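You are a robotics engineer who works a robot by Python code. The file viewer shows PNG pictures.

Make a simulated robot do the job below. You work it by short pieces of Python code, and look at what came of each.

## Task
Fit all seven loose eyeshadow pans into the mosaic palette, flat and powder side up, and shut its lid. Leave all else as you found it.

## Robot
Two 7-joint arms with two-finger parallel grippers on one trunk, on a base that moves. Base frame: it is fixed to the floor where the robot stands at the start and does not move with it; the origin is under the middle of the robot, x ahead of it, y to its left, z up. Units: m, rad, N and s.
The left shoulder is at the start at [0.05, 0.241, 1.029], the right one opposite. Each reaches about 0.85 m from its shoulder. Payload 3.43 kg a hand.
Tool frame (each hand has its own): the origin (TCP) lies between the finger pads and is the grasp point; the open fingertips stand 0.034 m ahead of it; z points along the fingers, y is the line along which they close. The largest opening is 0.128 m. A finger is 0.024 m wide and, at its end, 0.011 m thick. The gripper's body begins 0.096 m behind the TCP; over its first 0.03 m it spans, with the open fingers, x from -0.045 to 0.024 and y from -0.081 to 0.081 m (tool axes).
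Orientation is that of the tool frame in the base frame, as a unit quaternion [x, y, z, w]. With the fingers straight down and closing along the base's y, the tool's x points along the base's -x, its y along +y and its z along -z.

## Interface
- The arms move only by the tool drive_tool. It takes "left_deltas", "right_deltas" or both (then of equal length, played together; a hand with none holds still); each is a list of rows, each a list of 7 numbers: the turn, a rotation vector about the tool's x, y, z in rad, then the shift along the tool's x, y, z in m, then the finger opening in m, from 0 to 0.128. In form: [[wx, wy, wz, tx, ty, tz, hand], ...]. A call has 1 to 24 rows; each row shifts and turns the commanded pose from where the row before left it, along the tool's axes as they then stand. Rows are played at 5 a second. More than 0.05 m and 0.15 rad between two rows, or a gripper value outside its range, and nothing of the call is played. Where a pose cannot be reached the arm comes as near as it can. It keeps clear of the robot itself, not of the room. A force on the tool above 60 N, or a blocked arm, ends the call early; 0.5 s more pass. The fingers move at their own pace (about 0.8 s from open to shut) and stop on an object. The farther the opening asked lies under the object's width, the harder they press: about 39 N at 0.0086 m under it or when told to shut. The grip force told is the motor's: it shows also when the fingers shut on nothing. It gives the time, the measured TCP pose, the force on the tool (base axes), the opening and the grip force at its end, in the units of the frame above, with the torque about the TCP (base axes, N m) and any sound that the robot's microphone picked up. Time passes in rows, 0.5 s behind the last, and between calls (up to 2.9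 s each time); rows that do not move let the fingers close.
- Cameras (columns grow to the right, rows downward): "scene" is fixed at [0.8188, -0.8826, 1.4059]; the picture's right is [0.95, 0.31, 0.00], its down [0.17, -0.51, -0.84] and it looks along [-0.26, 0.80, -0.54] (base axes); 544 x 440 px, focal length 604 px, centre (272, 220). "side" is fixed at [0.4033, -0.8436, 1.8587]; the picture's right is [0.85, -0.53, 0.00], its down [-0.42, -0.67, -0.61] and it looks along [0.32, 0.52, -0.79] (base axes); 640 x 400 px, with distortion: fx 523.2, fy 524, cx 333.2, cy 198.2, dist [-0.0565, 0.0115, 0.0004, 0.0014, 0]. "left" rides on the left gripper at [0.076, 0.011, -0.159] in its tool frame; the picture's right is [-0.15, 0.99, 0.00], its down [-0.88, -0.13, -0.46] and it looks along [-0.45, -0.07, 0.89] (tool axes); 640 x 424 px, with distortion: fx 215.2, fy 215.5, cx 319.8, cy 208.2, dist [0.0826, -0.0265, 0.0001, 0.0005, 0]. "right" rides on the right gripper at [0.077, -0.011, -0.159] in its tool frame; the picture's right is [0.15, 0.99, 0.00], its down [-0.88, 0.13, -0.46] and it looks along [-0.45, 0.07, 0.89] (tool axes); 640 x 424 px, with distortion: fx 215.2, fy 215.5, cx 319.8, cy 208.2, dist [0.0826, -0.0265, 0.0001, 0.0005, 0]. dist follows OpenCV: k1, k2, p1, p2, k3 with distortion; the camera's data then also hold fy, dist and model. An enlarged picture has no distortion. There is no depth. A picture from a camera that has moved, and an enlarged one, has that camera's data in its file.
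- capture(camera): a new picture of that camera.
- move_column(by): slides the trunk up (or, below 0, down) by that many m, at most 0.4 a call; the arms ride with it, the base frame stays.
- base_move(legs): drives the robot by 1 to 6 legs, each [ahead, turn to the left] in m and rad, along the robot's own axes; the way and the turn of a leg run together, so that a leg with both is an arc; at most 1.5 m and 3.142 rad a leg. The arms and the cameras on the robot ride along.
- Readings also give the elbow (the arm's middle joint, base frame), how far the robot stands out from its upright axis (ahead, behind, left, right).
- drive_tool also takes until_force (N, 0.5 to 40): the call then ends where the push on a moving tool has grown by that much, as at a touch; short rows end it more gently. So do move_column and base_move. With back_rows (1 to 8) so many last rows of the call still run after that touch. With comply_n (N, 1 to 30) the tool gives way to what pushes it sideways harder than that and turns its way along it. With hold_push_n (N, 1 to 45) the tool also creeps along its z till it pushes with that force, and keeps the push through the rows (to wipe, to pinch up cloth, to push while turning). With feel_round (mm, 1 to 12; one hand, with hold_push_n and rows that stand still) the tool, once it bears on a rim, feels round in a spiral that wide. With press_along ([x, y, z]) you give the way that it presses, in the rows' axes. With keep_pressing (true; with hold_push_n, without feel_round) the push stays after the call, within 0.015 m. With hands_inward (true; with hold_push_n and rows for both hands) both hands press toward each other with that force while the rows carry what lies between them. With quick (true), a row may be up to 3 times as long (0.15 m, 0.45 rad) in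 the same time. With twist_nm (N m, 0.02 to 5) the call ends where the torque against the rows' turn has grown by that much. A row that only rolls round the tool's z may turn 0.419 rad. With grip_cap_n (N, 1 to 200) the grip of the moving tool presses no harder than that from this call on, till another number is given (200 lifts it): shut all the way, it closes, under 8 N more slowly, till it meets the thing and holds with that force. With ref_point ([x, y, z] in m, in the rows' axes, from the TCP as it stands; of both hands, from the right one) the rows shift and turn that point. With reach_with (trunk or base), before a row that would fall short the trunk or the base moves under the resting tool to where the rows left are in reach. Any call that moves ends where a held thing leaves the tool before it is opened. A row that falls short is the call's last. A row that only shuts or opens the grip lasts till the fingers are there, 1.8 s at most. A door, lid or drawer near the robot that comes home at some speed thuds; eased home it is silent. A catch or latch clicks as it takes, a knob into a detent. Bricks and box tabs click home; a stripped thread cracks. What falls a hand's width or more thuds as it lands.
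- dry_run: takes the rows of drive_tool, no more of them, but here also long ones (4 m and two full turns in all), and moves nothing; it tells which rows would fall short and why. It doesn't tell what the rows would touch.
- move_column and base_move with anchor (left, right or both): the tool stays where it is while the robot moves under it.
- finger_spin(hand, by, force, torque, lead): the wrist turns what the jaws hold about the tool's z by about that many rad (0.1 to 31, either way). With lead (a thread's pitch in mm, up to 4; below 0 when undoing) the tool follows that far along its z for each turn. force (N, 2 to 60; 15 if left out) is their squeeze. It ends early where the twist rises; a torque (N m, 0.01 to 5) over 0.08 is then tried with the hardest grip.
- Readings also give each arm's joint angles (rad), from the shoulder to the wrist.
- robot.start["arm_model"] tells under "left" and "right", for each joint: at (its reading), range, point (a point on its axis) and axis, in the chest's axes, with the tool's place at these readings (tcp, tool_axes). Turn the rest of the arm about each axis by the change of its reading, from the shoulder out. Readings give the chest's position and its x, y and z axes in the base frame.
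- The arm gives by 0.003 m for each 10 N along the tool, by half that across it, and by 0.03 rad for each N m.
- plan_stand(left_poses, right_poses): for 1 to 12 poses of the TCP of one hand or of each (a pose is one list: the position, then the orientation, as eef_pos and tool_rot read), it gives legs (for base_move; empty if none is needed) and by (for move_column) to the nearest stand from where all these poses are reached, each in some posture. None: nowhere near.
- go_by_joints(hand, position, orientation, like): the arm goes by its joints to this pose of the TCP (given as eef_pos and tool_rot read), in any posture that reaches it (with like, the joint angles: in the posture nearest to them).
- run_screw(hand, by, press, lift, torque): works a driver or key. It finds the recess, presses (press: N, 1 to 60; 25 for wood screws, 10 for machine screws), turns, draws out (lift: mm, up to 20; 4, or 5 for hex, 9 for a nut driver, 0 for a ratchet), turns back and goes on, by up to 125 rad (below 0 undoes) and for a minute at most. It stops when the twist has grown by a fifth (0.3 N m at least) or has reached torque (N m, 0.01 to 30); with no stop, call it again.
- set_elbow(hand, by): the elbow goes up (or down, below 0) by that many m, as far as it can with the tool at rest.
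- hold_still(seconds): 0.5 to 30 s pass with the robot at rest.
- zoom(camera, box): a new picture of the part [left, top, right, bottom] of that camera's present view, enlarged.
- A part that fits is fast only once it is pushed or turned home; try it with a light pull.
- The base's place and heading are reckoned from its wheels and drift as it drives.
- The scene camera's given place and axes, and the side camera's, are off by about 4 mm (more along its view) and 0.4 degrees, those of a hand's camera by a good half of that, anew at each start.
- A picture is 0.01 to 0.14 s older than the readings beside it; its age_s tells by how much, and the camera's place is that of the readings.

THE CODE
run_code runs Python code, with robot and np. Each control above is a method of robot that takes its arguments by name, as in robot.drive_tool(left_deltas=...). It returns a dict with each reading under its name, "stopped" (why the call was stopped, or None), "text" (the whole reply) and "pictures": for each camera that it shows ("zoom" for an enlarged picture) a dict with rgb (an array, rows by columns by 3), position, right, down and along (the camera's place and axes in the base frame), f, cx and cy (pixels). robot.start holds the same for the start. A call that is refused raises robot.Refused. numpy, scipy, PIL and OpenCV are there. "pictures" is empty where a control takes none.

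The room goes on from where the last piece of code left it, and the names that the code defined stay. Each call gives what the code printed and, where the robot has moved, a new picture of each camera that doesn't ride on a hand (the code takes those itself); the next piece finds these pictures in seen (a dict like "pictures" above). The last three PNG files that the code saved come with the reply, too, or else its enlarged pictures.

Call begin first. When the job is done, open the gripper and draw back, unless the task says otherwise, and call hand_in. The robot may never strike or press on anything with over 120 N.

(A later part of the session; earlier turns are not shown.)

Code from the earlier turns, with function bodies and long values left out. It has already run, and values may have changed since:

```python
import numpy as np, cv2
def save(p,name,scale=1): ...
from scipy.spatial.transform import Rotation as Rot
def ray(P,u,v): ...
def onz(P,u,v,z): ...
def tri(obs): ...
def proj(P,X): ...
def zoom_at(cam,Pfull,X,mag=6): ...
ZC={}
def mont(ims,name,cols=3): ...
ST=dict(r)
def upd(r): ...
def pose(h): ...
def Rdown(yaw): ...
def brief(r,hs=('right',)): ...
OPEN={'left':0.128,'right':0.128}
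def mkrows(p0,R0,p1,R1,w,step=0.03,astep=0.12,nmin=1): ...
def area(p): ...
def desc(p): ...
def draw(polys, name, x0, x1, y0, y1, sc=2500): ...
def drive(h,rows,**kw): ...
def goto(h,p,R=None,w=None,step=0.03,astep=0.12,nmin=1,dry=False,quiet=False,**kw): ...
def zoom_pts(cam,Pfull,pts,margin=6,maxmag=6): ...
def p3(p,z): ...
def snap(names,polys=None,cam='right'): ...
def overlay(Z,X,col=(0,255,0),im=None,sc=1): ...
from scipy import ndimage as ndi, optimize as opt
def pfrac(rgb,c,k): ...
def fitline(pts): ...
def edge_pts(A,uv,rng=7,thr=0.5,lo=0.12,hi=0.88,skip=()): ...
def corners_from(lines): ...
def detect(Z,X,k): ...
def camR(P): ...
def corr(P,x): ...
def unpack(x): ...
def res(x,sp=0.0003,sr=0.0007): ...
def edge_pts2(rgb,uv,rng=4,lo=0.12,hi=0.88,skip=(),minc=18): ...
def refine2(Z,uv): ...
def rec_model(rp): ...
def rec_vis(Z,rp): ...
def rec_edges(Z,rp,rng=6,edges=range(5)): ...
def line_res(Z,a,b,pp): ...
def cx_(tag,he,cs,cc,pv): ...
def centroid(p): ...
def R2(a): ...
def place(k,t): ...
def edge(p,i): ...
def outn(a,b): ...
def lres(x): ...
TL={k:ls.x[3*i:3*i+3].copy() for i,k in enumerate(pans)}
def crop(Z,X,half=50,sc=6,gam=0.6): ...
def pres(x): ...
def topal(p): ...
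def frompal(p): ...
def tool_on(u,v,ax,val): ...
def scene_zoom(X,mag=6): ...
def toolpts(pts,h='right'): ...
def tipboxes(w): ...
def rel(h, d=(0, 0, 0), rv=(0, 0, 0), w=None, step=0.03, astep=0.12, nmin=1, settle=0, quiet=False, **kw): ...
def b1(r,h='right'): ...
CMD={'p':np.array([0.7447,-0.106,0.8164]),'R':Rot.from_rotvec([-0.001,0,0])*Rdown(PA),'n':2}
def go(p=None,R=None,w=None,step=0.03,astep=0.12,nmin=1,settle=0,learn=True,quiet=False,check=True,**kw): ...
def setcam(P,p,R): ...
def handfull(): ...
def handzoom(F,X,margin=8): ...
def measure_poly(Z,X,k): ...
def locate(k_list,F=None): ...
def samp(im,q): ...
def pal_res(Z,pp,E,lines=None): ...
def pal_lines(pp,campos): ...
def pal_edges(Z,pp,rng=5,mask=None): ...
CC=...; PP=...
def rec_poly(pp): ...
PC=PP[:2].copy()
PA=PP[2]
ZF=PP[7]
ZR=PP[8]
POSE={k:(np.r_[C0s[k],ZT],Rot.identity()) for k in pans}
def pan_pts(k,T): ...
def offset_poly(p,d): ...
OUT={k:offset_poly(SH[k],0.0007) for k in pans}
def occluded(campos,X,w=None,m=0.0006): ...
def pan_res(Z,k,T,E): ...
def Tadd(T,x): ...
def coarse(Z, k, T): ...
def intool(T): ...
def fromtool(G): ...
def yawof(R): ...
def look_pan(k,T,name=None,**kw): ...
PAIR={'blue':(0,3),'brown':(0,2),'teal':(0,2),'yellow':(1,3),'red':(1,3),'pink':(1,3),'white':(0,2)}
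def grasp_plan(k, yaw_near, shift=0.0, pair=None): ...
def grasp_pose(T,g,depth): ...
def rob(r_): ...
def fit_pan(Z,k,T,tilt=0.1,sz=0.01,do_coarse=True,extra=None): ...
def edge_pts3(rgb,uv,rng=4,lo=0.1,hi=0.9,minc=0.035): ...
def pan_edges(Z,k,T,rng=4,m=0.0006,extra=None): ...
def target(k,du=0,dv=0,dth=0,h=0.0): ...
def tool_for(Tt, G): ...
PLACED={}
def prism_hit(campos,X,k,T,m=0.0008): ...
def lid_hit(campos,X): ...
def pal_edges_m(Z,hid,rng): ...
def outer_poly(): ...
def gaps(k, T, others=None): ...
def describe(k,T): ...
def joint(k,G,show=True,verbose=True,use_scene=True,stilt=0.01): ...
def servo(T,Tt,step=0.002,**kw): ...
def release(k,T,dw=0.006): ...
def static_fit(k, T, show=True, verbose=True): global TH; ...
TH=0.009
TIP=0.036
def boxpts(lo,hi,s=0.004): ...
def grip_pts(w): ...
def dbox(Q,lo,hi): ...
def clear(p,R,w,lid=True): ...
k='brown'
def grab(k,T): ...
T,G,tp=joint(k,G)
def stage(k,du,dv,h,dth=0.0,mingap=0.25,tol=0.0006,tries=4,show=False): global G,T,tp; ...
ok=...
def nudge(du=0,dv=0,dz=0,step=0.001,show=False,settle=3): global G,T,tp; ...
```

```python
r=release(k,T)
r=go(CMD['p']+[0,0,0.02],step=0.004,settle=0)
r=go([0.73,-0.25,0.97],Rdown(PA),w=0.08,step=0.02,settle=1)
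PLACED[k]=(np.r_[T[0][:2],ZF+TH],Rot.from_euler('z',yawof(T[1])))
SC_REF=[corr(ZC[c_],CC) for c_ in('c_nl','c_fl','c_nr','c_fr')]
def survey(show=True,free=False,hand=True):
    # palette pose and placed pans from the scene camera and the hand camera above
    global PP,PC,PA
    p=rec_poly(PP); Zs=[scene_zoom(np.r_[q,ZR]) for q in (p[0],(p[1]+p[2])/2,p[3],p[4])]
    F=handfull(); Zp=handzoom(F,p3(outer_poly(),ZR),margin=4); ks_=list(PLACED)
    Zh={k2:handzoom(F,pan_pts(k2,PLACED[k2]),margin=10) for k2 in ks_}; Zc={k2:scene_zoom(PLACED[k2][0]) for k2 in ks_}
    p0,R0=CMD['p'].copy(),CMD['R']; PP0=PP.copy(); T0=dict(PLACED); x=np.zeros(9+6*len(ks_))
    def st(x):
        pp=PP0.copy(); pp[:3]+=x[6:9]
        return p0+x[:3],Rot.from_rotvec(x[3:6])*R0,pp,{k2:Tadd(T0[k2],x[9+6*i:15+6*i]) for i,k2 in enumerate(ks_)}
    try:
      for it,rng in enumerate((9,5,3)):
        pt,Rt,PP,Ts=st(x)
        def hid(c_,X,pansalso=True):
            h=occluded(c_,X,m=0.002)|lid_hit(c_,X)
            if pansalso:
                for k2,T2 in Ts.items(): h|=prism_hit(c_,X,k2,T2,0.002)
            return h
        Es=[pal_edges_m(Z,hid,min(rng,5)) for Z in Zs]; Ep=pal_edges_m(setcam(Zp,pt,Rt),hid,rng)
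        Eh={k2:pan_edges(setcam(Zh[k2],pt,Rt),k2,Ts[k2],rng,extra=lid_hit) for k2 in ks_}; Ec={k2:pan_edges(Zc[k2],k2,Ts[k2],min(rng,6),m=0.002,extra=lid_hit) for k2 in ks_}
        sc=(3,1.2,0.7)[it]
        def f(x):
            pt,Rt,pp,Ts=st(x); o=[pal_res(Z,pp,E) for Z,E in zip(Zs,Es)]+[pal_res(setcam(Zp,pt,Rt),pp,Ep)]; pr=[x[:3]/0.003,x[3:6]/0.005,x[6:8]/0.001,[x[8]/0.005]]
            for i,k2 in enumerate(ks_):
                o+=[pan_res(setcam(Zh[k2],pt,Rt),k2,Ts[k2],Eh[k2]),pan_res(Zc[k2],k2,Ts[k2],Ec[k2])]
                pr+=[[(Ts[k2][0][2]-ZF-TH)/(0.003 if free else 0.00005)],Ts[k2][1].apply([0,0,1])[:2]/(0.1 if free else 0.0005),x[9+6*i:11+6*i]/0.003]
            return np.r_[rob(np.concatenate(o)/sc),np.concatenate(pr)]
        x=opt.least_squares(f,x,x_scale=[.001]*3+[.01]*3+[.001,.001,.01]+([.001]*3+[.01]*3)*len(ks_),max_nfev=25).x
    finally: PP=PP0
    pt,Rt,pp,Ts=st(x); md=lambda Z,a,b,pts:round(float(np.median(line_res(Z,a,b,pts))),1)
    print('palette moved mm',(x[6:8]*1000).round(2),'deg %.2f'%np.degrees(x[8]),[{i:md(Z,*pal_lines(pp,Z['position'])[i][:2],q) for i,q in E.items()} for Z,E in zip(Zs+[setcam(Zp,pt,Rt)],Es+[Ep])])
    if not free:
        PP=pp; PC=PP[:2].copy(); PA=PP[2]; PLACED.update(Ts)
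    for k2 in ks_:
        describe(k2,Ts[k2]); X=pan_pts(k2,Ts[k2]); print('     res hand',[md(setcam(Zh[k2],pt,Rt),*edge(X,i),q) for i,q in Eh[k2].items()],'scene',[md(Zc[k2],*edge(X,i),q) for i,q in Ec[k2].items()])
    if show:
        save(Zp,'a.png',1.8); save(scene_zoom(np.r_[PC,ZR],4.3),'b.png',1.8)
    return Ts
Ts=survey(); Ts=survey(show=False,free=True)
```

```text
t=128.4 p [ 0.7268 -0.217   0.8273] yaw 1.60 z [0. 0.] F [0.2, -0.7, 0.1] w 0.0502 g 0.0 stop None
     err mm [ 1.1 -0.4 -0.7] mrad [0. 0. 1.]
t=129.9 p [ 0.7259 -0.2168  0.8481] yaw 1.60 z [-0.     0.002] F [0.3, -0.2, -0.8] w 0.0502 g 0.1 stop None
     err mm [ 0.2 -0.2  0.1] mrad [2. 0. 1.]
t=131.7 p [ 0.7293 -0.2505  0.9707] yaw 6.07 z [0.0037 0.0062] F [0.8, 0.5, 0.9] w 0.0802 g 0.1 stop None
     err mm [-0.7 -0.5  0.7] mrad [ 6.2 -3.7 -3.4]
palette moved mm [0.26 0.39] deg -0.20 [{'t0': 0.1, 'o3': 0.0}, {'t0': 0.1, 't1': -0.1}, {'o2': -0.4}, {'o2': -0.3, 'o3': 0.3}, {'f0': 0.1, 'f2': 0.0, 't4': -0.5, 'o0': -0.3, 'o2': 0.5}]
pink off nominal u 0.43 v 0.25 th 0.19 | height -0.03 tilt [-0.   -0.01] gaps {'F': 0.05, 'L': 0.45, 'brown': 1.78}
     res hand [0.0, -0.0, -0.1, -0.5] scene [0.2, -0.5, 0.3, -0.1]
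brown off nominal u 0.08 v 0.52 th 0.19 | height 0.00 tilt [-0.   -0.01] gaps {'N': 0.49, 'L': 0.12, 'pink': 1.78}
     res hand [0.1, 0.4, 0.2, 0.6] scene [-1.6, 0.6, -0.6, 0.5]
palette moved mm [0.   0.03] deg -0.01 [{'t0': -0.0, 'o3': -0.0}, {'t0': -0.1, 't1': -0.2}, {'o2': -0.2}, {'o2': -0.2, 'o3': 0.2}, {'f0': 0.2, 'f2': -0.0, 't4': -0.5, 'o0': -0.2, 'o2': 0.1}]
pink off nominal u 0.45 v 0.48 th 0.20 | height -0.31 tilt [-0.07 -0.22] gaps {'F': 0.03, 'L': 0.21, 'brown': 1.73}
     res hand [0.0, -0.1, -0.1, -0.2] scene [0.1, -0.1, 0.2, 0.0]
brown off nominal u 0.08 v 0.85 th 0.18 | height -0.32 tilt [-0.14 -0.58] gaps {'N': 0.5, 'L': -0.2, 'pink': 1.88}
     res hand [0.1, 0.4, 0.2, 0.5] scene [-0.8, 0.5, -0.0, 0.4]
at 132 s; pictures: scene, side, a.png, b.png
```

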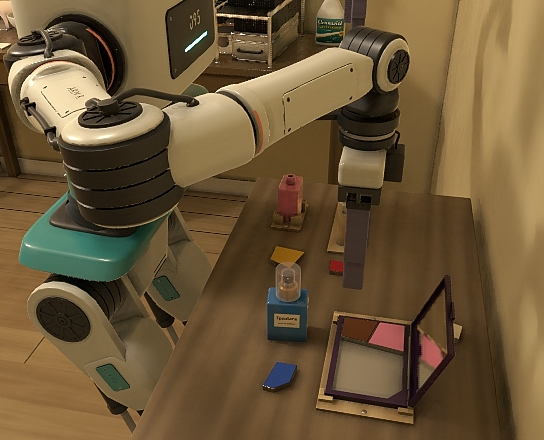

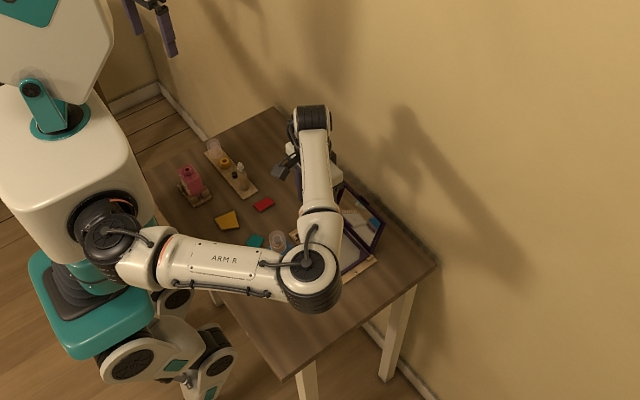

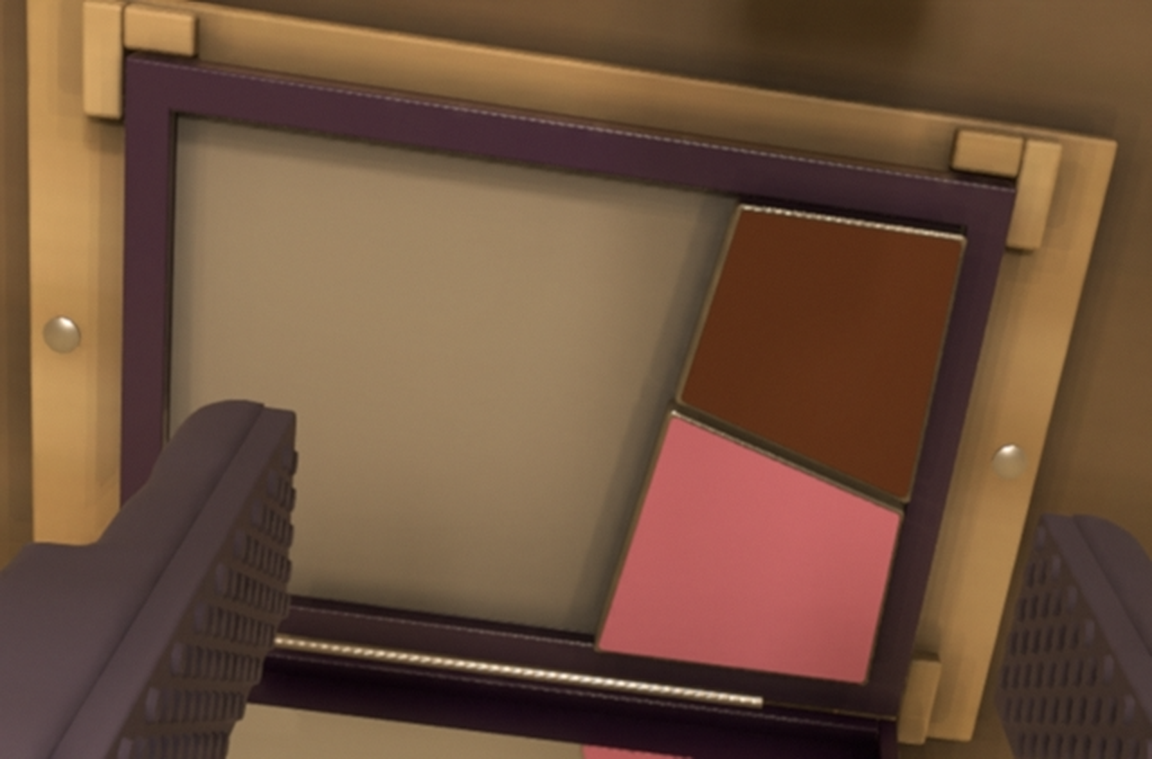

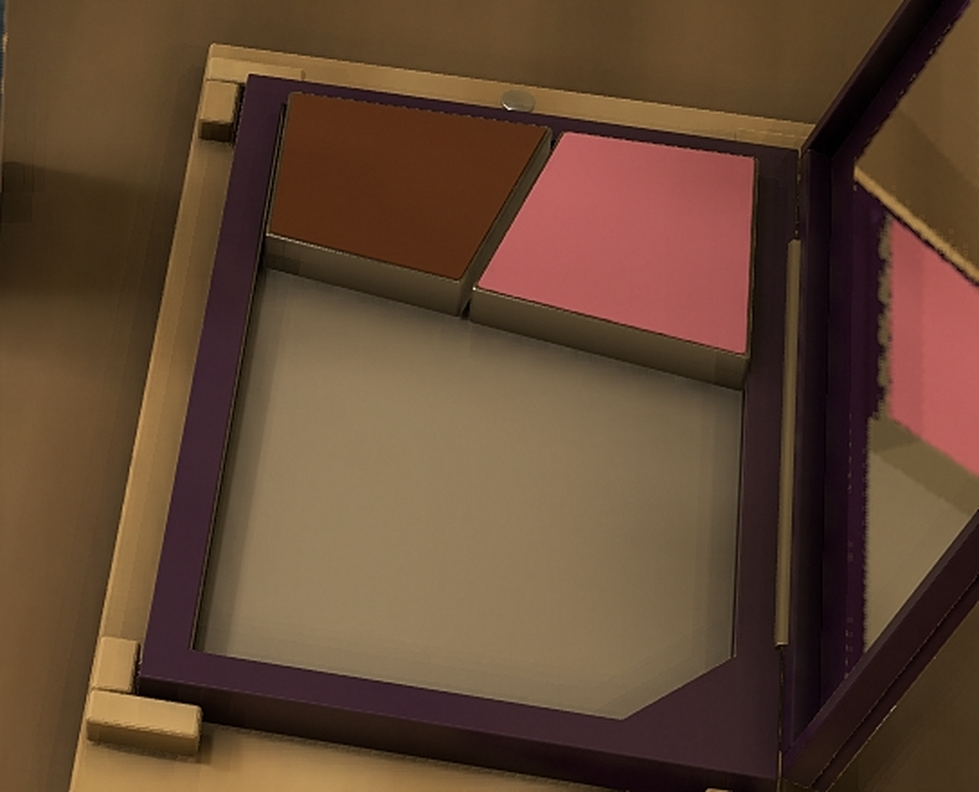

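```python
TH=0.0088
for k2 in PLACED: PLACED[k2][0][2]=ZF+TH
Ts=survey(show=False)
def grasp_plan(k,yaw_near,shift=0.0,pair=None,flush=None):
    i,j=pair or PAIR[k]; P=OUT[k]; n_=outn(*edge(P,i))-outn(*edge(P,j)) if flush is None else outn(*edge(P,flush)); n_=n_/np.linalg.norm(n_)
    yaw=np.arctan2(-n_[0],n_[1]); yaw+=np.pi*np.round((yaw_near-yaw)/np.pi)
    ax=np.array([-np.cos(yaw),-np.sin(yaw)]); ay=np.array([-np.sin(yaw),np.cos(yaw)])
    Q=np.c_[P@ax,P@ay]; pts=np.vstack([np.linspace(*edge(Q,e),200) for e in range(len(Q))]); sel=pts[np.abs(pts[:,0]-shift)<=0.012]
    lo,hi=sel[sel[:,1].argmin()],sel[sel[:,1].argmax()]
    return yaw,shift*ax+(lo[1]+hi[1])/2*ay,hi[1]-lo[1],(lo[0],hi[0])
def approach(k,g,depth=0.0035,margin=0.009):
    p,R=grasp_pose(POSE[k],g,depth); print('clear',clear(p,R,g[2]+margin),g)
    if CMD['p'][2]<0.955: go([CMD['p'][0],CMD['p'][1],0.97],quiet=True)
    go([p[0],p[1],0.97],R,w=g[2]+margin,quiet=True)
    go(p+[0,0,0.012],R,step=0.015,settle=2)
    T=look_pan(k,POSE[k],tilt=0.001,sz=0.001); p,R=grasp_pose(T,g,depth)
    assert np.linalg.norm((p-CMD['p'])[:2])<0.004
    go(p,R,step=0.003,settle=2,learn=False,check=False)
    return look_pan(k,T,'a.png',tilt=0.001,sz=0.001)
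k='blue'; g=grasp_plan(k,0,0.002,flush=3)
T=approach(k,g)
```

```text
palette moved mm [-0.    0.01] deg -0.01 [{'t0': 0.1, 'o3': 0.0}, {'t0': 0.0, 't1': -0.2}, {'o2': -0.3}, {'o2': -0.3, 'o3': 0.3}, {'f0': 0.2, 'f2': 0.1, 't4': -0.5, 'o0': -0.2, 'o2': 0.4}]
pink off nominal u 0.45 v 0.41 th 0.20 | height -0.02 tilt [-0.   -0.01] gaps {'F': 0.03, 'L': 0.28, 'brown': 1.81}
     res hand [-0.1, -0.1, -0.3, -0.4] scene [0.2, -0.5, 0.3, -0.2]
brown off nominal u 0.07 v 0.71 th 0.23 | height 0.01 tilt [-0.   -0.01] gaps {'N': 0.46, 'L': -0.09, 'pink': 1.81}
     res hand [0.0, 0.4, 0.2, 0.5] scene [-1.6, 0.5, -0.6, 0.4]
clear {'fingers-perfume': 20.7, 'body-perfume': 10.6} (np.float64(0.09282389075661192), array([-0.0018, -0.0018]), np.float64(0.04842317881519757), (np.float64(0.004275095376968293), np.float64(-0.009855002355708175)))
t=135.7 p [ 0.6486 -0.3311  0.8315] yaw 5.27 z [ 0.0001 -0.002 ] F [-0.6, -0.2, 0.3] w 0.0576 g 0.0 stop None
     err mm [-0.4 -0.7  1.3] mrad [-2.  -0.1 -0.8]
blue world [ 0.6514 -0.3268  0.7867] yaw -0.12 tilt deg [-0.01  0.  ] | in tool mm [-2.76  3.53 43.76] depth -7.76 {0: (20, 0.1), 1: (34, -0.1), 2: (45, -0.1), 3: (37, 0.1), 4: (70, -0.2)}
t=137.0 p [ 0.6511 -0.3305  0.8179] yaw 5.27 z [ 0.0001 -0.002 ] F [-0.6, 0.2, -0.2] w 0.0576 g 0.1 stop None
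     err mm [ 1.6 -2.  -1.3] mrad [-2.  -0.1  1.3]
blue world [ 0.6505 -0.3265  0.7871] yaw -0.16 tilt deg [-0.  0.] | in tool mm [-1.15  1.87 32.08] depth 3.92 {0: (21, 0.1), 1: (36, -0.1), 2: (47, -0.0), 3: (39, 0.0), 4: (74, -0.2)}
at 137 s; pictures: scene, side, a.png
```

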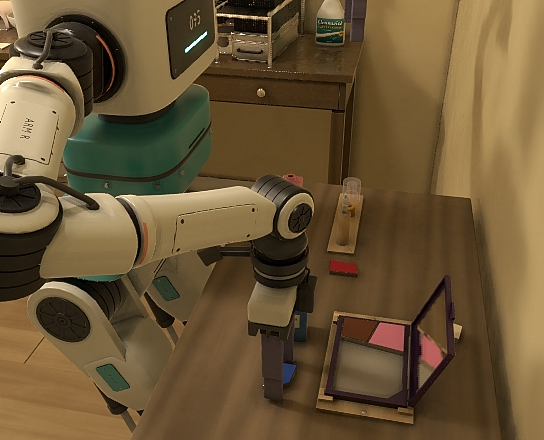

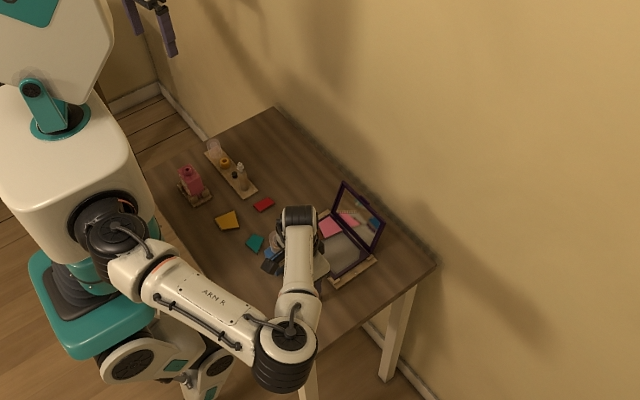

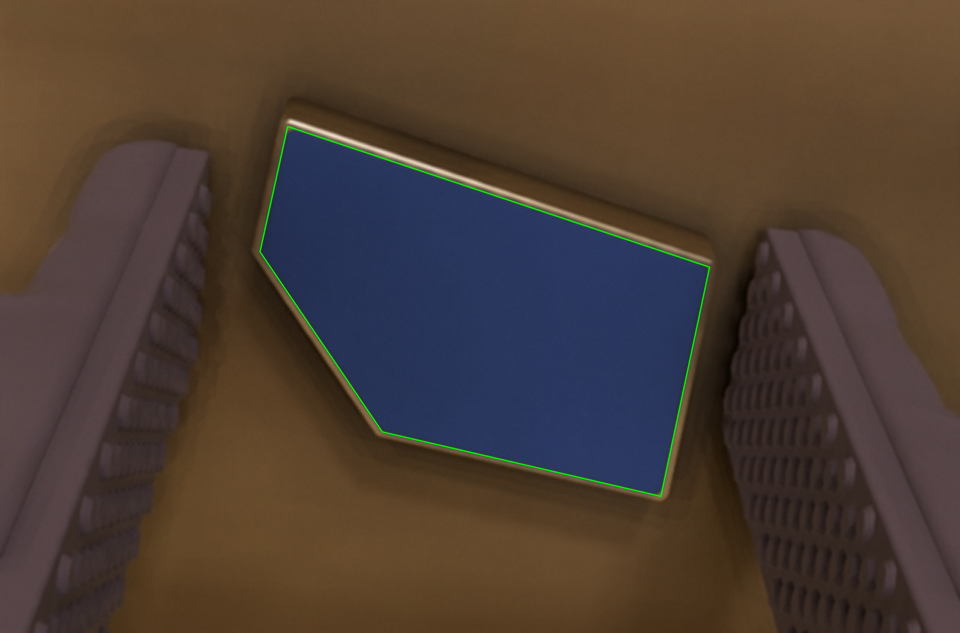

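```python
T,G=grab(k,T)
def carry(k,du,dv,h=0.014):
    global T,G,tp
    go([CMD['p'][0],CMD['p'][1],0.97],step=0.02,quiet=True)
    p,R=tool_for(target(k,du,dv,h=h),G); print('clear',clear(p-[0,0,h],R,ST['right_grip_width']+0.006))
    go([p[0],p[1],0.97],R,step=0.02,astep=0.1,quiet=True)
    go(p,R,step=0.015,settle=2)
    T,G,tp=joint(k,G)
carry(k,-0.0015,0.0015)
ok=stage(k,-0.0015,0.0015,0.0065,mingap=1.0,tol=0.0015,tries=2)
```

```text
t=139.0 p [ 0.6499 -0.3308  0.8188] yaw 5.27 z [ 0.0002 -0.004 ] F [-0.1, 0.1, -0.3] w 0.0479 g 9.1 stop None
     err mm [ 0.4 -2.3 -0.4] mrad [-4.  -0.2  1.3]
t=140.2 p [ 0.6491 -0.3278  0.8298] yaw 5.27 z [ 0.0001 -0.002 ] F [-0.5, -0.2, -0.4] w 0.0479 g 9.2 stop None
     err mm [-0.4  0.7 -1.4] mrad [-2.  -0.1  1.3]
blue world [ 0.6508 -0.327   0.7988] yaw -0.21 tilt deg [-0.  0.] | in tool mm [-1.45  1.42 32.32] depth 3.68 {0: (20, 0.1), 1: (36, -0.0), 2: (47, -0.1), 3: (38, 0.1), 4: (74, -0.1)}
clear {'fingers-lid': 10.1}
t=146.4 p [ 0.792  -0.3026  0.8393] yaw 12.52 z [ 0.0022 -0.0018] F [0.1, 0.3, -0.5] w 0.0479 g 8.5 stop None
     err mm [ 0.5  0.  -1.6] mrad [-1.8 -2.2  0.1]
 tool off mm [-0.09 -0.5  -2.15] mrad [-1.2 -1.1  4.4] | grip change mm [ 0.2   0.03 -0.65] deg [0.33 0.18 0.18] depth 4.34
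 hand {0: (21, 0.2), 1: (36, 0.1), 2: (47, -0.1), 3: (39, 0.2), 4: (74, 0.1)} scene {4: (38, -0.2)}
 pal {'t4': (51, -1.2), 'o0': (44, -0.2), 'o2': (48, 0.5)} {'pink': [-0.1, 0.5, 0.1, -0.6], 'brown': [-0.6, 0.2, -0.3, 1.3]}
blue off nominal u -1.72 v 0.96 th 0.07 | height 12.26 tilt [0.01 0.45] gaps {'F': 2.35, 'R': 1.66, 'C': 2.49}
blue off nominal u -0.49 v 1.06 th 0.08 | height 7.09 tilt [-0.03  0.43] gaps {'F': 1.12, 'R': 1.76, 'C': 1.69}
    F [0.3, 0.0, 0.4] w 0.0479 depth 4.05
at 148 s; pictures: scene, side, c.png, a.png, b.png
```

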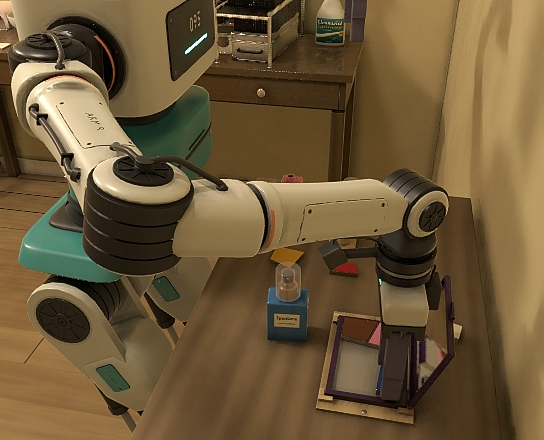

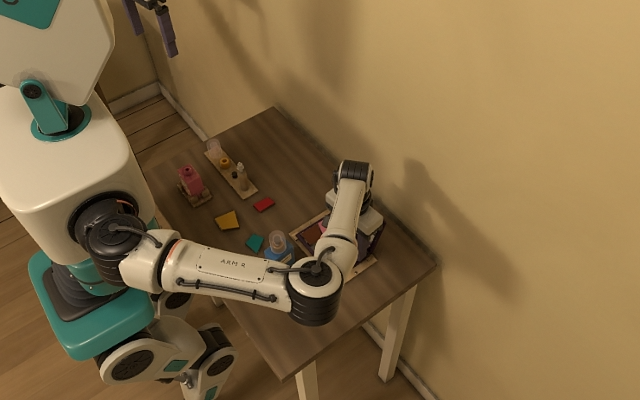

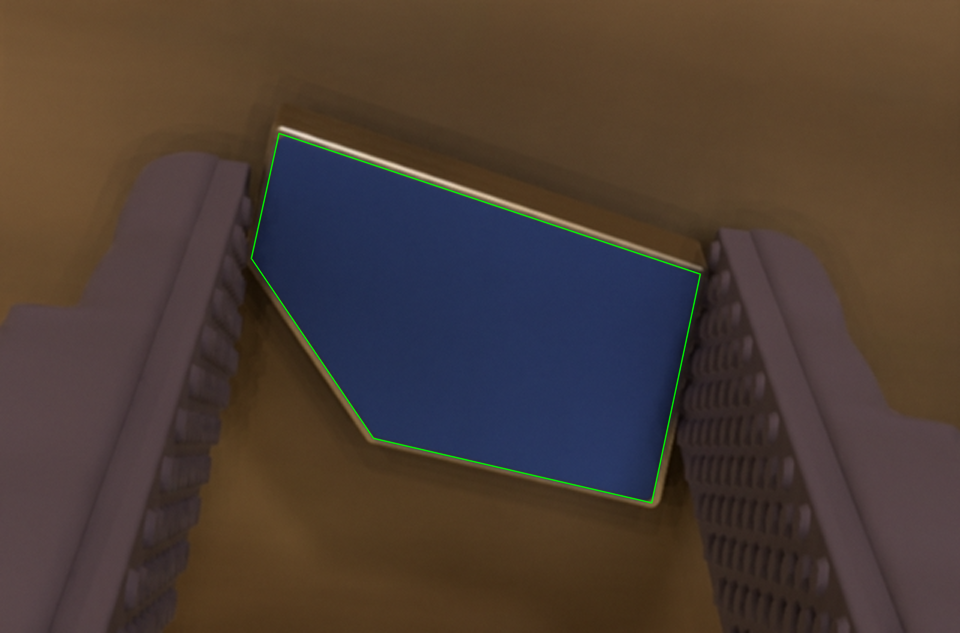

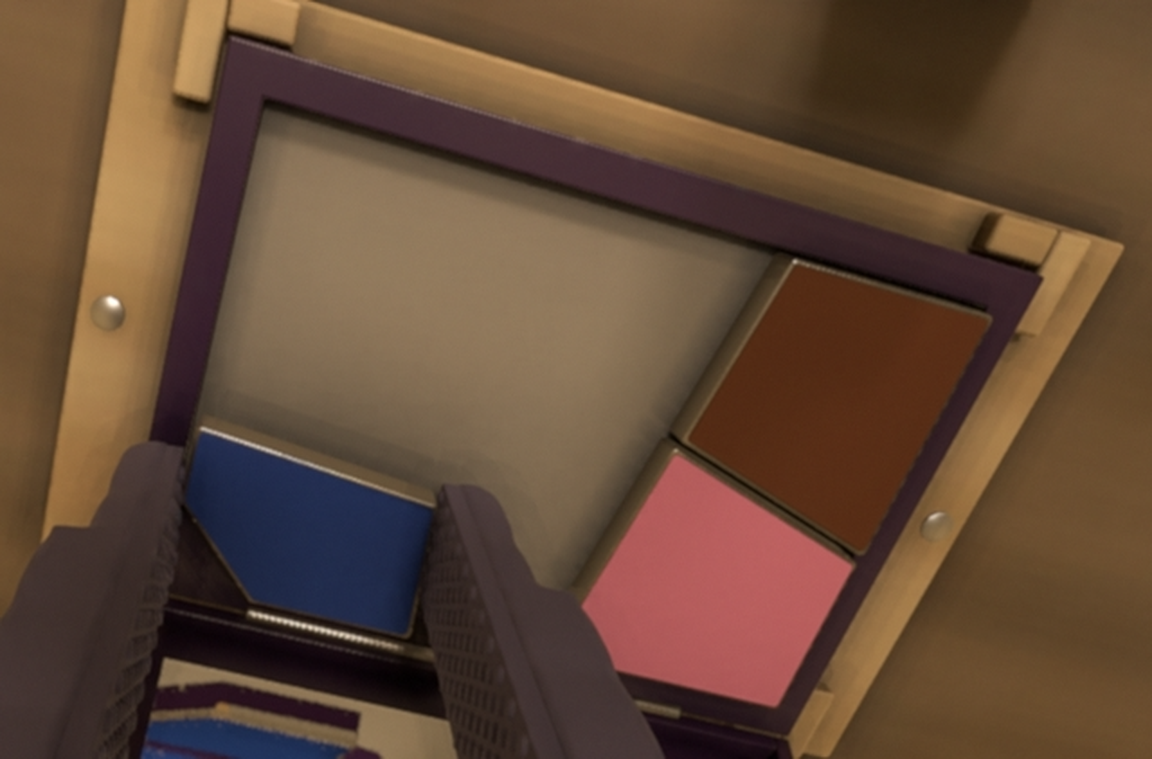

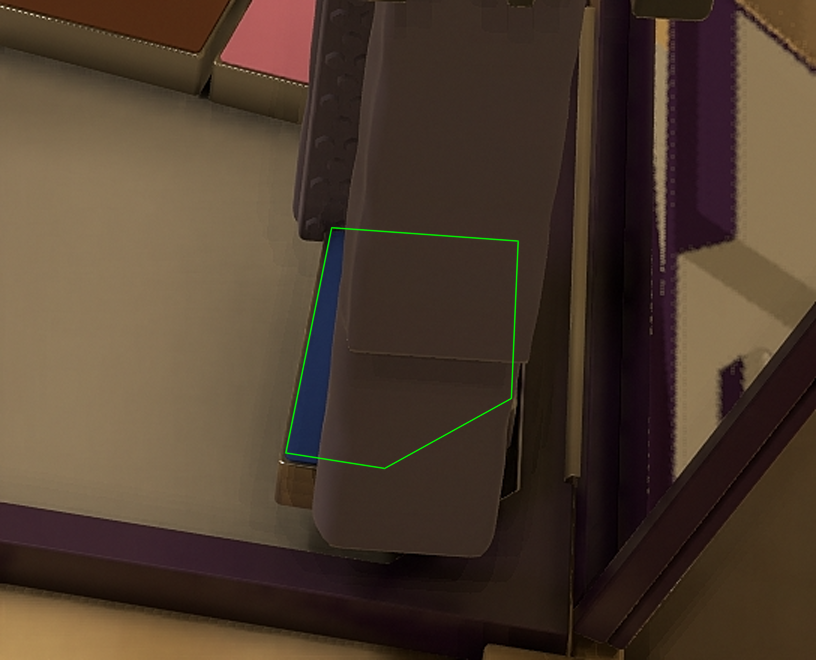

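```python
def pan_edges(Z,k,T,rng=4,m=0.0006,extra=None):
    X=pan_pts(k,T); uv=proj(Z,X); out={}
    far=np.linalg.norm(Z['position']-T[0])>0.6; lo=0.1
    if far: m=0.0004; lo=0.07
    E=edge_pts2(Z['rgb'],uv,rng,lo,1-lo,minc=22) if k=='white' else edge_pts3(Z['rgb'],uv,rng,lo,1-lo,minc=0.03)
    for i,pts in enumerate(E):
        if len(pts)==0: continue
        a,b=edge(uv,i); s_=(pts-a)@(b-a)/((b-a)@(b-a)); A,B=edge(X,i); Xs=A+s_[:,None]*(B-A)
        ok=~occluded(Z['position'],Xs,m=m)
        if extra is not None: ok&=~extra(Z['position'],Xs)
        if ok.sum()>=(2 if far else 4): out[i]=pts[ok]
    return out
T,G,tp=joint(k,G,show=False)
r=nudge(-0.0003,0,-0.004,step=0.0007,show=True)
```

```text
tool off mm [ 0.79 -1.   -1.57] mrad [ 2.  -1.3  3.7] | grip change mm [-0.07 -0.    0.21] deg [-0.25 -0.26 -0.11] depth 3.84
 hand {0: (20, 0.1), 1: (36, -0.1), 2: (47, -0.0), 3: (39, -0.0), 4: (74, 0.0)} scene {0: (4, -0.1), 4: (38, -0.2)}
 pal {'t4': (51, -1.6), 'o0': (44, -0.0), 'o2': (48, 0.3), 'o3': (79, 0.2)} {'pink': [-0.2, 0.0, 0.2, -0.5], 'brown': [-0.7, 0.1, -0.4, 1.4]}
blue off nominal u -0.49 v 1.03 th 0.13 | height 6.59 tilt [-0.26 -0.03] gaps {'F': 1.11, 'R': 1.71, 'C': 1.65}
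blue off nominal u -1.67 v 1.59 th 0.15 | height 2.67 tilt [-0.16 -0.1 ] gaps {'F': 2.28, 'R': 2.27, 'C': 2.87}
    F [0.9, 0.3, 0.0] w 0.0479 depth 3.98 tool off [-0.04 -0.52 -1.63] None
at 150 s; pictures: scene, side, a.png, b.png
```

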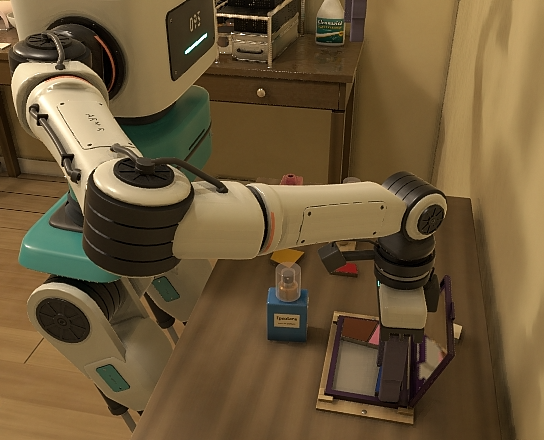

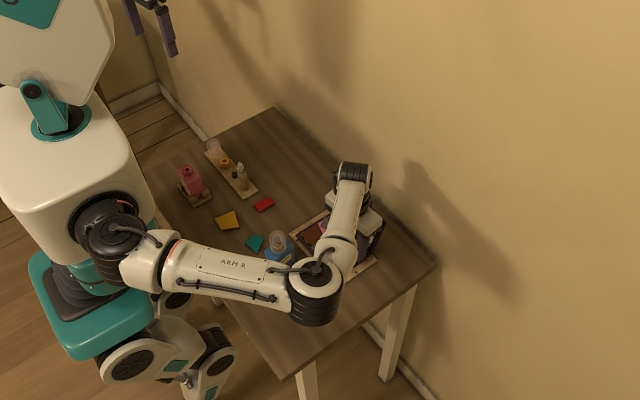

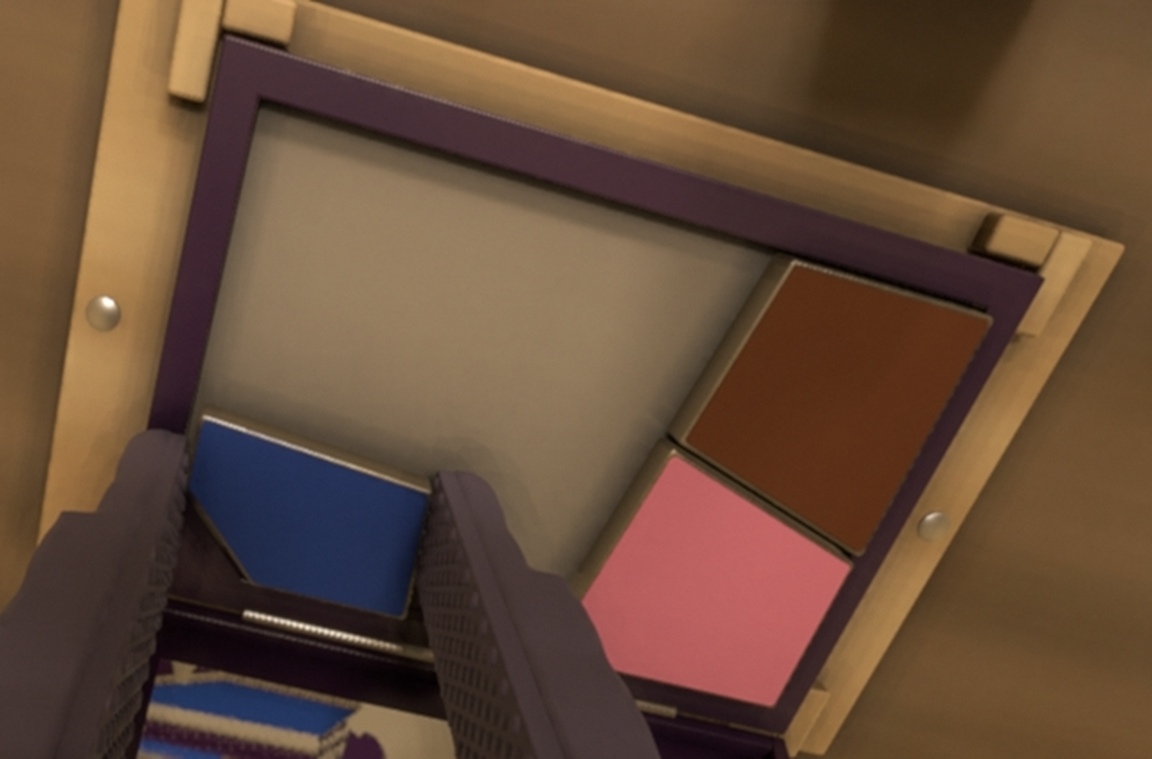

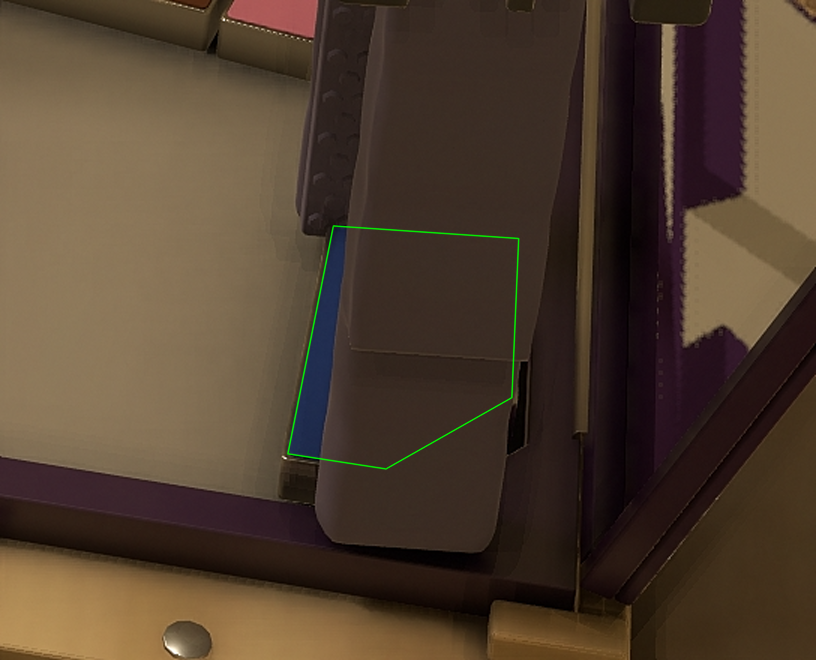

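```python
r=nudge(0.0016,-0.0016,-0.0012,step=0.0005)
```

```text
blue off nominal u -0.37 v -0.21 th 0.14 | height 1.45 tilt [-0.37 -0.13] gaps {'F': 0.98, 'R': 0.47, 'C': 0.68}
    F [-0.3, 0.0, -0.5] w 0.0479 depth 3.88 tool off [-0.43 -0.74 -1.55] None
at 152 s; pictures: scene, side, 438_zoom.png, 439_zoom.png, 440_zoom.png
```

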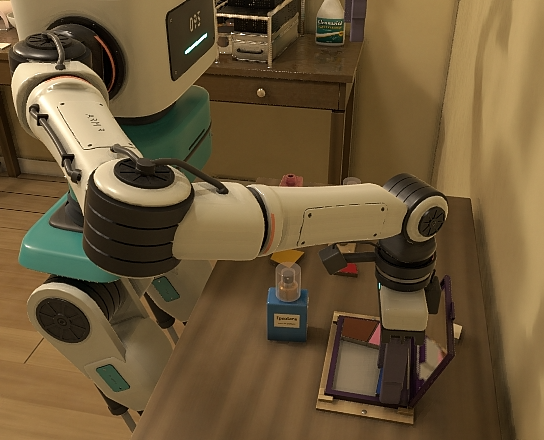

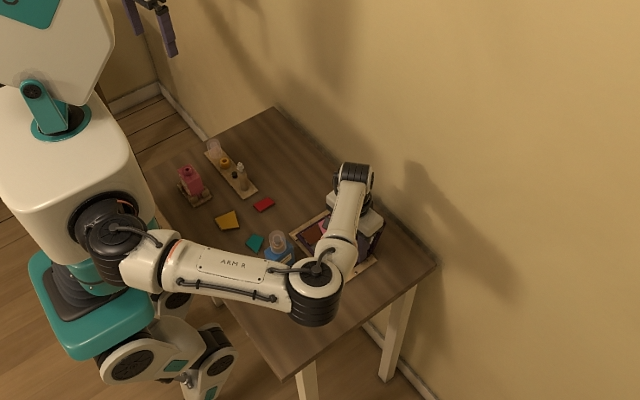

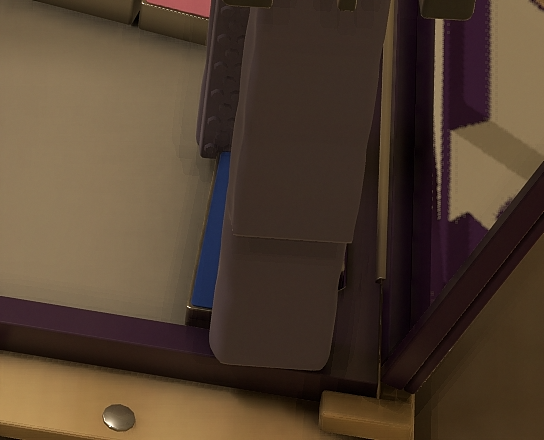

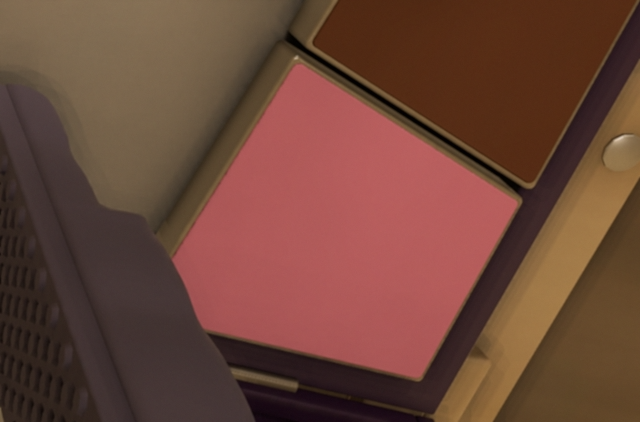

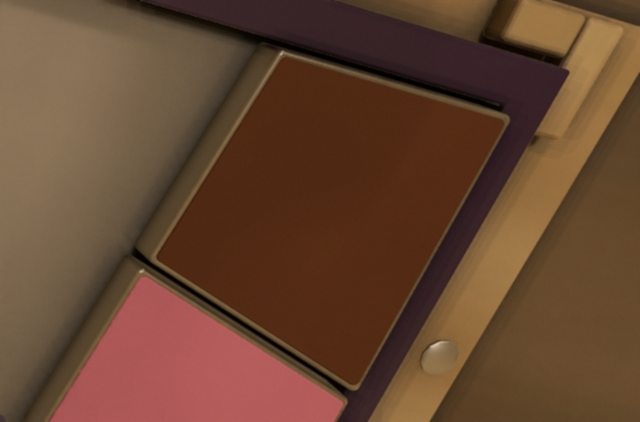

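```python
r=nudge(0.0005,0,-0.0003,step=0.0005)
def finish(k,dw=0.006):
    release(k,T,dw)
    go(CMD['p']+[0,0,0.02],step=0.004,quiet=True)
    PLACED[k]=(np.r_[T[0][:2],ZF+TH],Rot.from_euler('z',yawof(T[1])))
    go([CMD['p'][0]-0.01,CMD['p'][1],0.97],step=0.02,quiet=True)
    go([0.755,-0.255,0.97],Rdown(PA),w=0.128,step=0.02,settle=2,quiet=True)
    return survey()
assert min(gaps(k,T).values())>-0.5 and T[0][2]-ZF-TH<0.003
Ts=finish(k)
```

```text
blue off nominal u 0.44 v 0.00 th 0.15 | height 0.29 tilt [-0.49  0.  ] gaps {'F': 0.18, 'R': 0.68, 'C': 0.26}
    F [-0.6, -0.4, -0.6] w 0.0479 depth 3.50 tool off [-0.31 -0.46 -2.03] None
t=154.8 p [ 0.7938 -0.3041  0.828 ] yaw 12.52 z [0.004  0.0004] F [0.2, 0.2, 0.0] w 0.0541 g 0.0 stop None
     err mm [ 0.1 -0.6 -1.4] mrad [ 0.7 -3.6  1.3]
palette moved mm [0.01 0.05] deg 0.01 [{'t0': -0.3, 'o3': 0.5}, {'t0': -0.3}, {'o2': -0.1}, {'o2': -0.0, 'o3': 0.5}, {'f0': 0.6, 'f2': 0.4, 't4': -1.3, 'o0': 0.2, 'o2': 0.3}]
pink off nominal u 0.44 v 0.28 th 0.22 | height -0.00 tilt [-0.   -0.01] gaps {'F': 0.03, 'L': 0.41, 'brown': 1.78}
     res hand [-0.1, -0.3, -0.0, -0.3] scene [0.3, -0.3, 0.1, -0.3]
brown off nominal u 0.11 v 0.62 th 0.21 | height 0.00 tilt [-0.   -0.01] gaps {'N': 0.51, 'L': 0.01, 'pink': 1.78}
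     res hand [0.0, 0.2, 0.1, 0.4] scene [-1.6, 0.6, -0.6, 0.4]
blue off nominal u 0.49 v 0.08 th 0.09 | height 0.06 tilt [-0. -0.] gaps {'F': 0.13, 'R': 0.77, 'C': 0.3}
     res hand [0.1, -0.3, -0.2, 0.2, 0.1] scene [0.0, 0.2, 0.2, -0.2, -0.1]
at 159 s; pictures: scene, side, a.png, b.png
```

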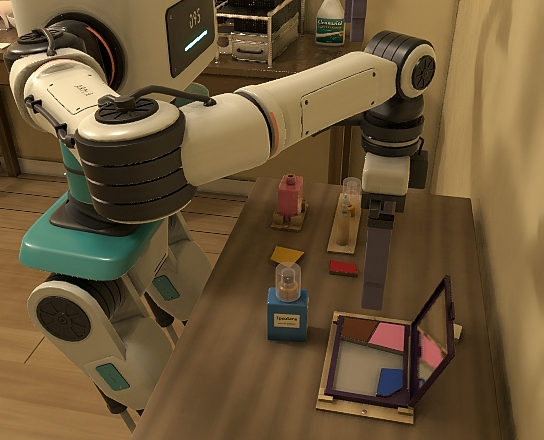

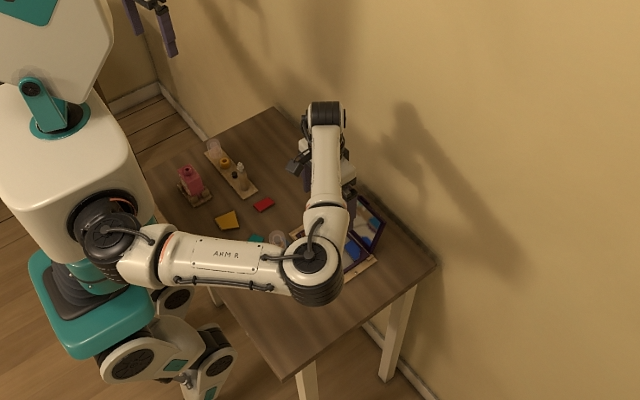

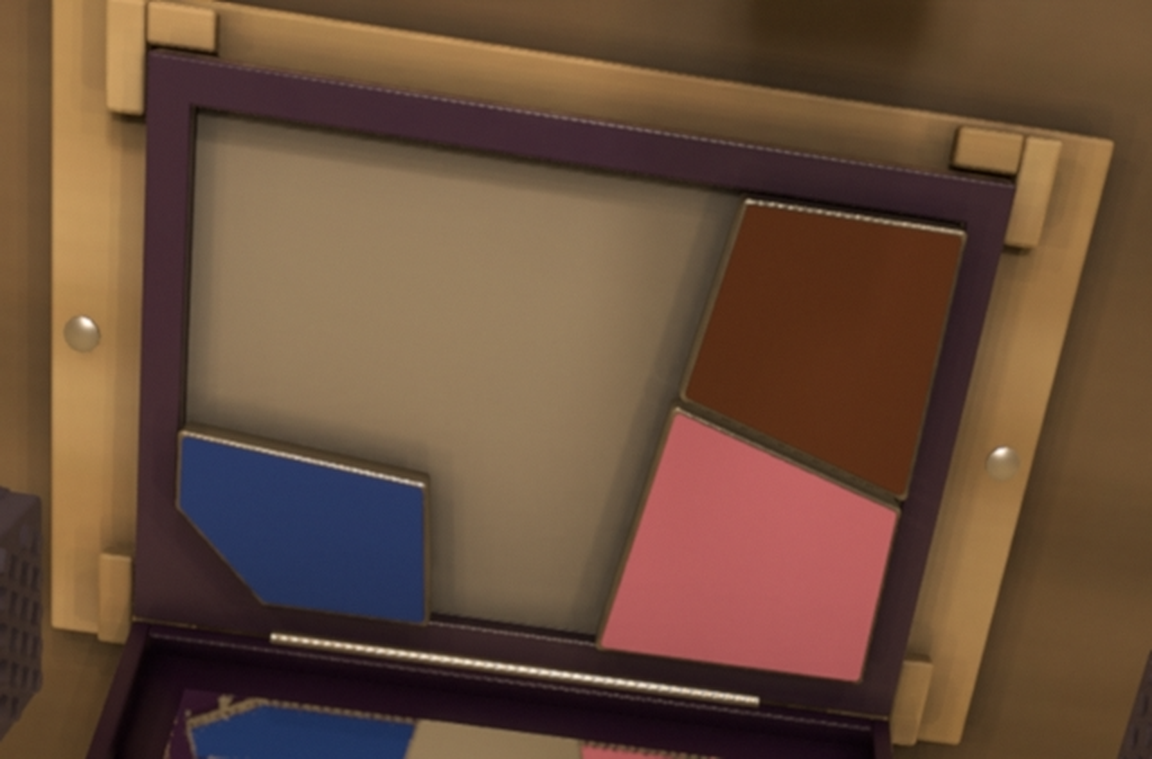

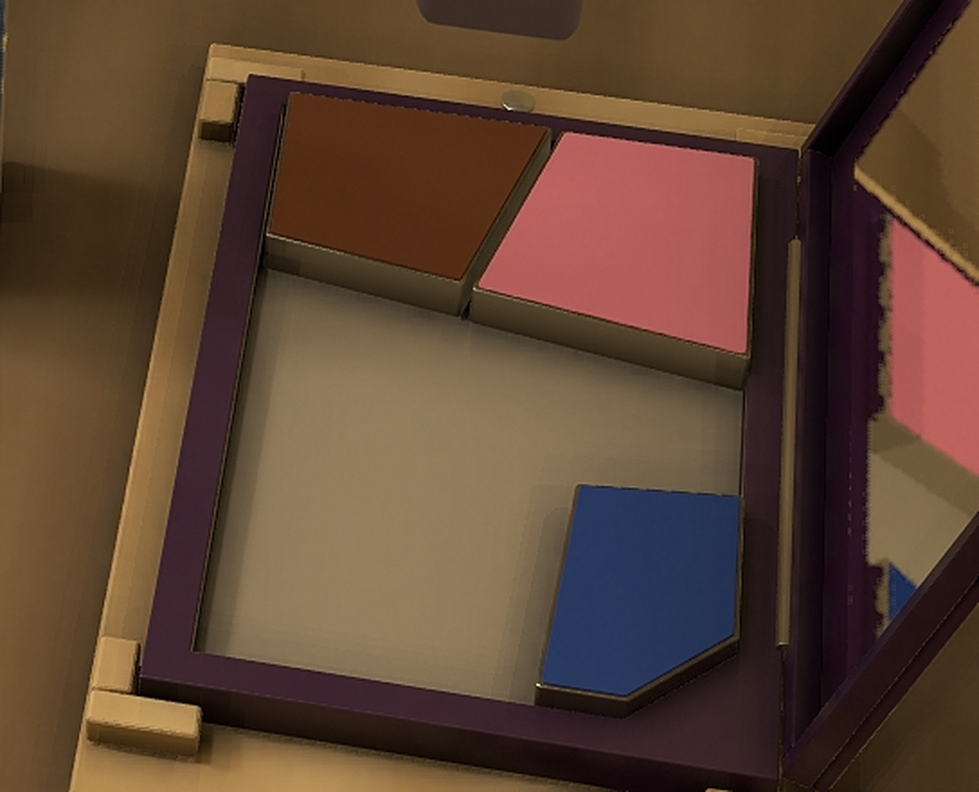

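```python
k='white'
for sh in (0,0.004,0.008):
  for fl in (None,0,2):
    g=grasp_plan(k,np.radians(-99),sh,flush=fl); p,R=grasp_pose(POSE[k],g,0.0036)
    print(sh,fl,'yaw %.1f'%np.degrees(g[0]),p,round(g[2],4),np.round(g[3],4),clear(p,R,g[2]+0.008))
g=grasp_plan(k,np.radians(-99),0.004); p,R=grasp_pose(POSE[k],g,0.0036)
r=go([0.80,-0.15,0.97],R,w=g[2]+0.008,step=0.02)
r=go([0.835,-0.155,0.96],R,step=0.01,settle=1)
print(ST['right_joint angles'],ST['right_elbow'])
Zs=robot.zoom(camera='scene',box=[330,60,544,330])['pictures']['zoom']; save(Zs,'a.png',1.8)
Zs=corr(Zs,CC); im=Zs['rgb'].copy()
for nm,P in grip_pts(OPEN['right']).items():
    for q in proj(Zs,CMD['p']+CMD['R'].apply(P[::3])): cv2.circle(im,(int(q[0]),int(q[1])),0,(0,255,0),-1)
save({'rgb':im},'b.png',1.8)
```

```text
0 None yaw -99.3 [ 0.8588 -0.1612  0.8181] 0.0433 [-0.008  -0.0119] {'fingers-lid': 6.2, 'body-wall': 8.3, 'body-lid': 21.1}
0 0 yaw -96.3 [ 0.8582 -0.1612  0.8181] 0.043 [-0.0067 -0.012 ] {'fingers-lid': 4.7, 'body-wall': 9.3, 'body-lid': 21.1}
0 2 yaw -102.3 [ 0.8594 -0.1613  0.8181] 0.0436 [ 0.0022 -0.012 ] {'fingers-lid': 7.6, 'body-wall': 7.4, 'body-lid': 21.1, 'camera-wall': 29.9}
0.004 None yaw -99.3 [ 0.8593 -0.1572  0.8181] 0.0431 [-0.008 -0.008] {'fingers-lid': 10.0, 'body-wall': 7.3, 'body-lid': 21.2}
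0.004 0 yaw -96.3 [ 0.8587 -0.1572  0.8181] 0.043 [-0.0067 -0.008 ] {'fingers-lid': 8.6, 'body-wall': 8.4, 'body-lid': 21.1}
0.004 2 yaw -102.3 [ 0.86   -0.1573  0.8181] 0.0432 [ 0.0022 -0.008 ] {'fingers-wall': 29.7, 'fingers-lid': 11.4, 'body-wall': 6.3, 'body-lid': 21.1, 'camera-wall': 28.9}
0.008 None yaw -99.3 [ 0.86   -0.1533  0.8181] 0.0427 [-0.0039 -0.0039] {'fingers-wall': 29.5, 'fingers-lid': 13.8, 'body-wall': 6.2, 'body-lid': 21.2}
0.008 0 yaw -96.3 [ 0.8593 -0.1533  0.8181] 0.0428 [-0.004  -0.0039] {'fingers-lid': 12.5, 'body-wall': 7.4, 'body-lid': 21.2}
0.008 2 yaw -102.3 [ 0.8606 -0.1534  0.8181] 0.0427 [ 0.0022 -0.0039] {'fingers-wall': 28.8, 'fingers-lid': 15.1, 'body-wall': 5.3, 'body-lid': 21.2, 'camera-wall': 27.8}
t=162.9 p [ 0.7997 -0.1493  0.9682] yaw -99.17 z [-0.0015 -0.0013] F [0.2, -0.3, -0.1] w 0.0776 g 0.1 stop None
     err mm [-0.3  0.7 -1.8] mrad [-1.3  1.5  2.1]
t=164.4 p [ 0.8352 -0.1544  0.9597] yaw -99.24 z [-0.0028  0.0002] F [-1.1, 0.9, -0.1] w 0.0536 g 0.2 stop None
     err mm [ 0.2  0.6 -0.3] mrad [0.2 2.8 0.8]
[1.66, 0.469, -1.597, 1.337, -1.496, 1.604, -0.443] [0.6494, -0.3899, 1.1831]
at 164 s; pictures: scene, side, a.png, b.png
```

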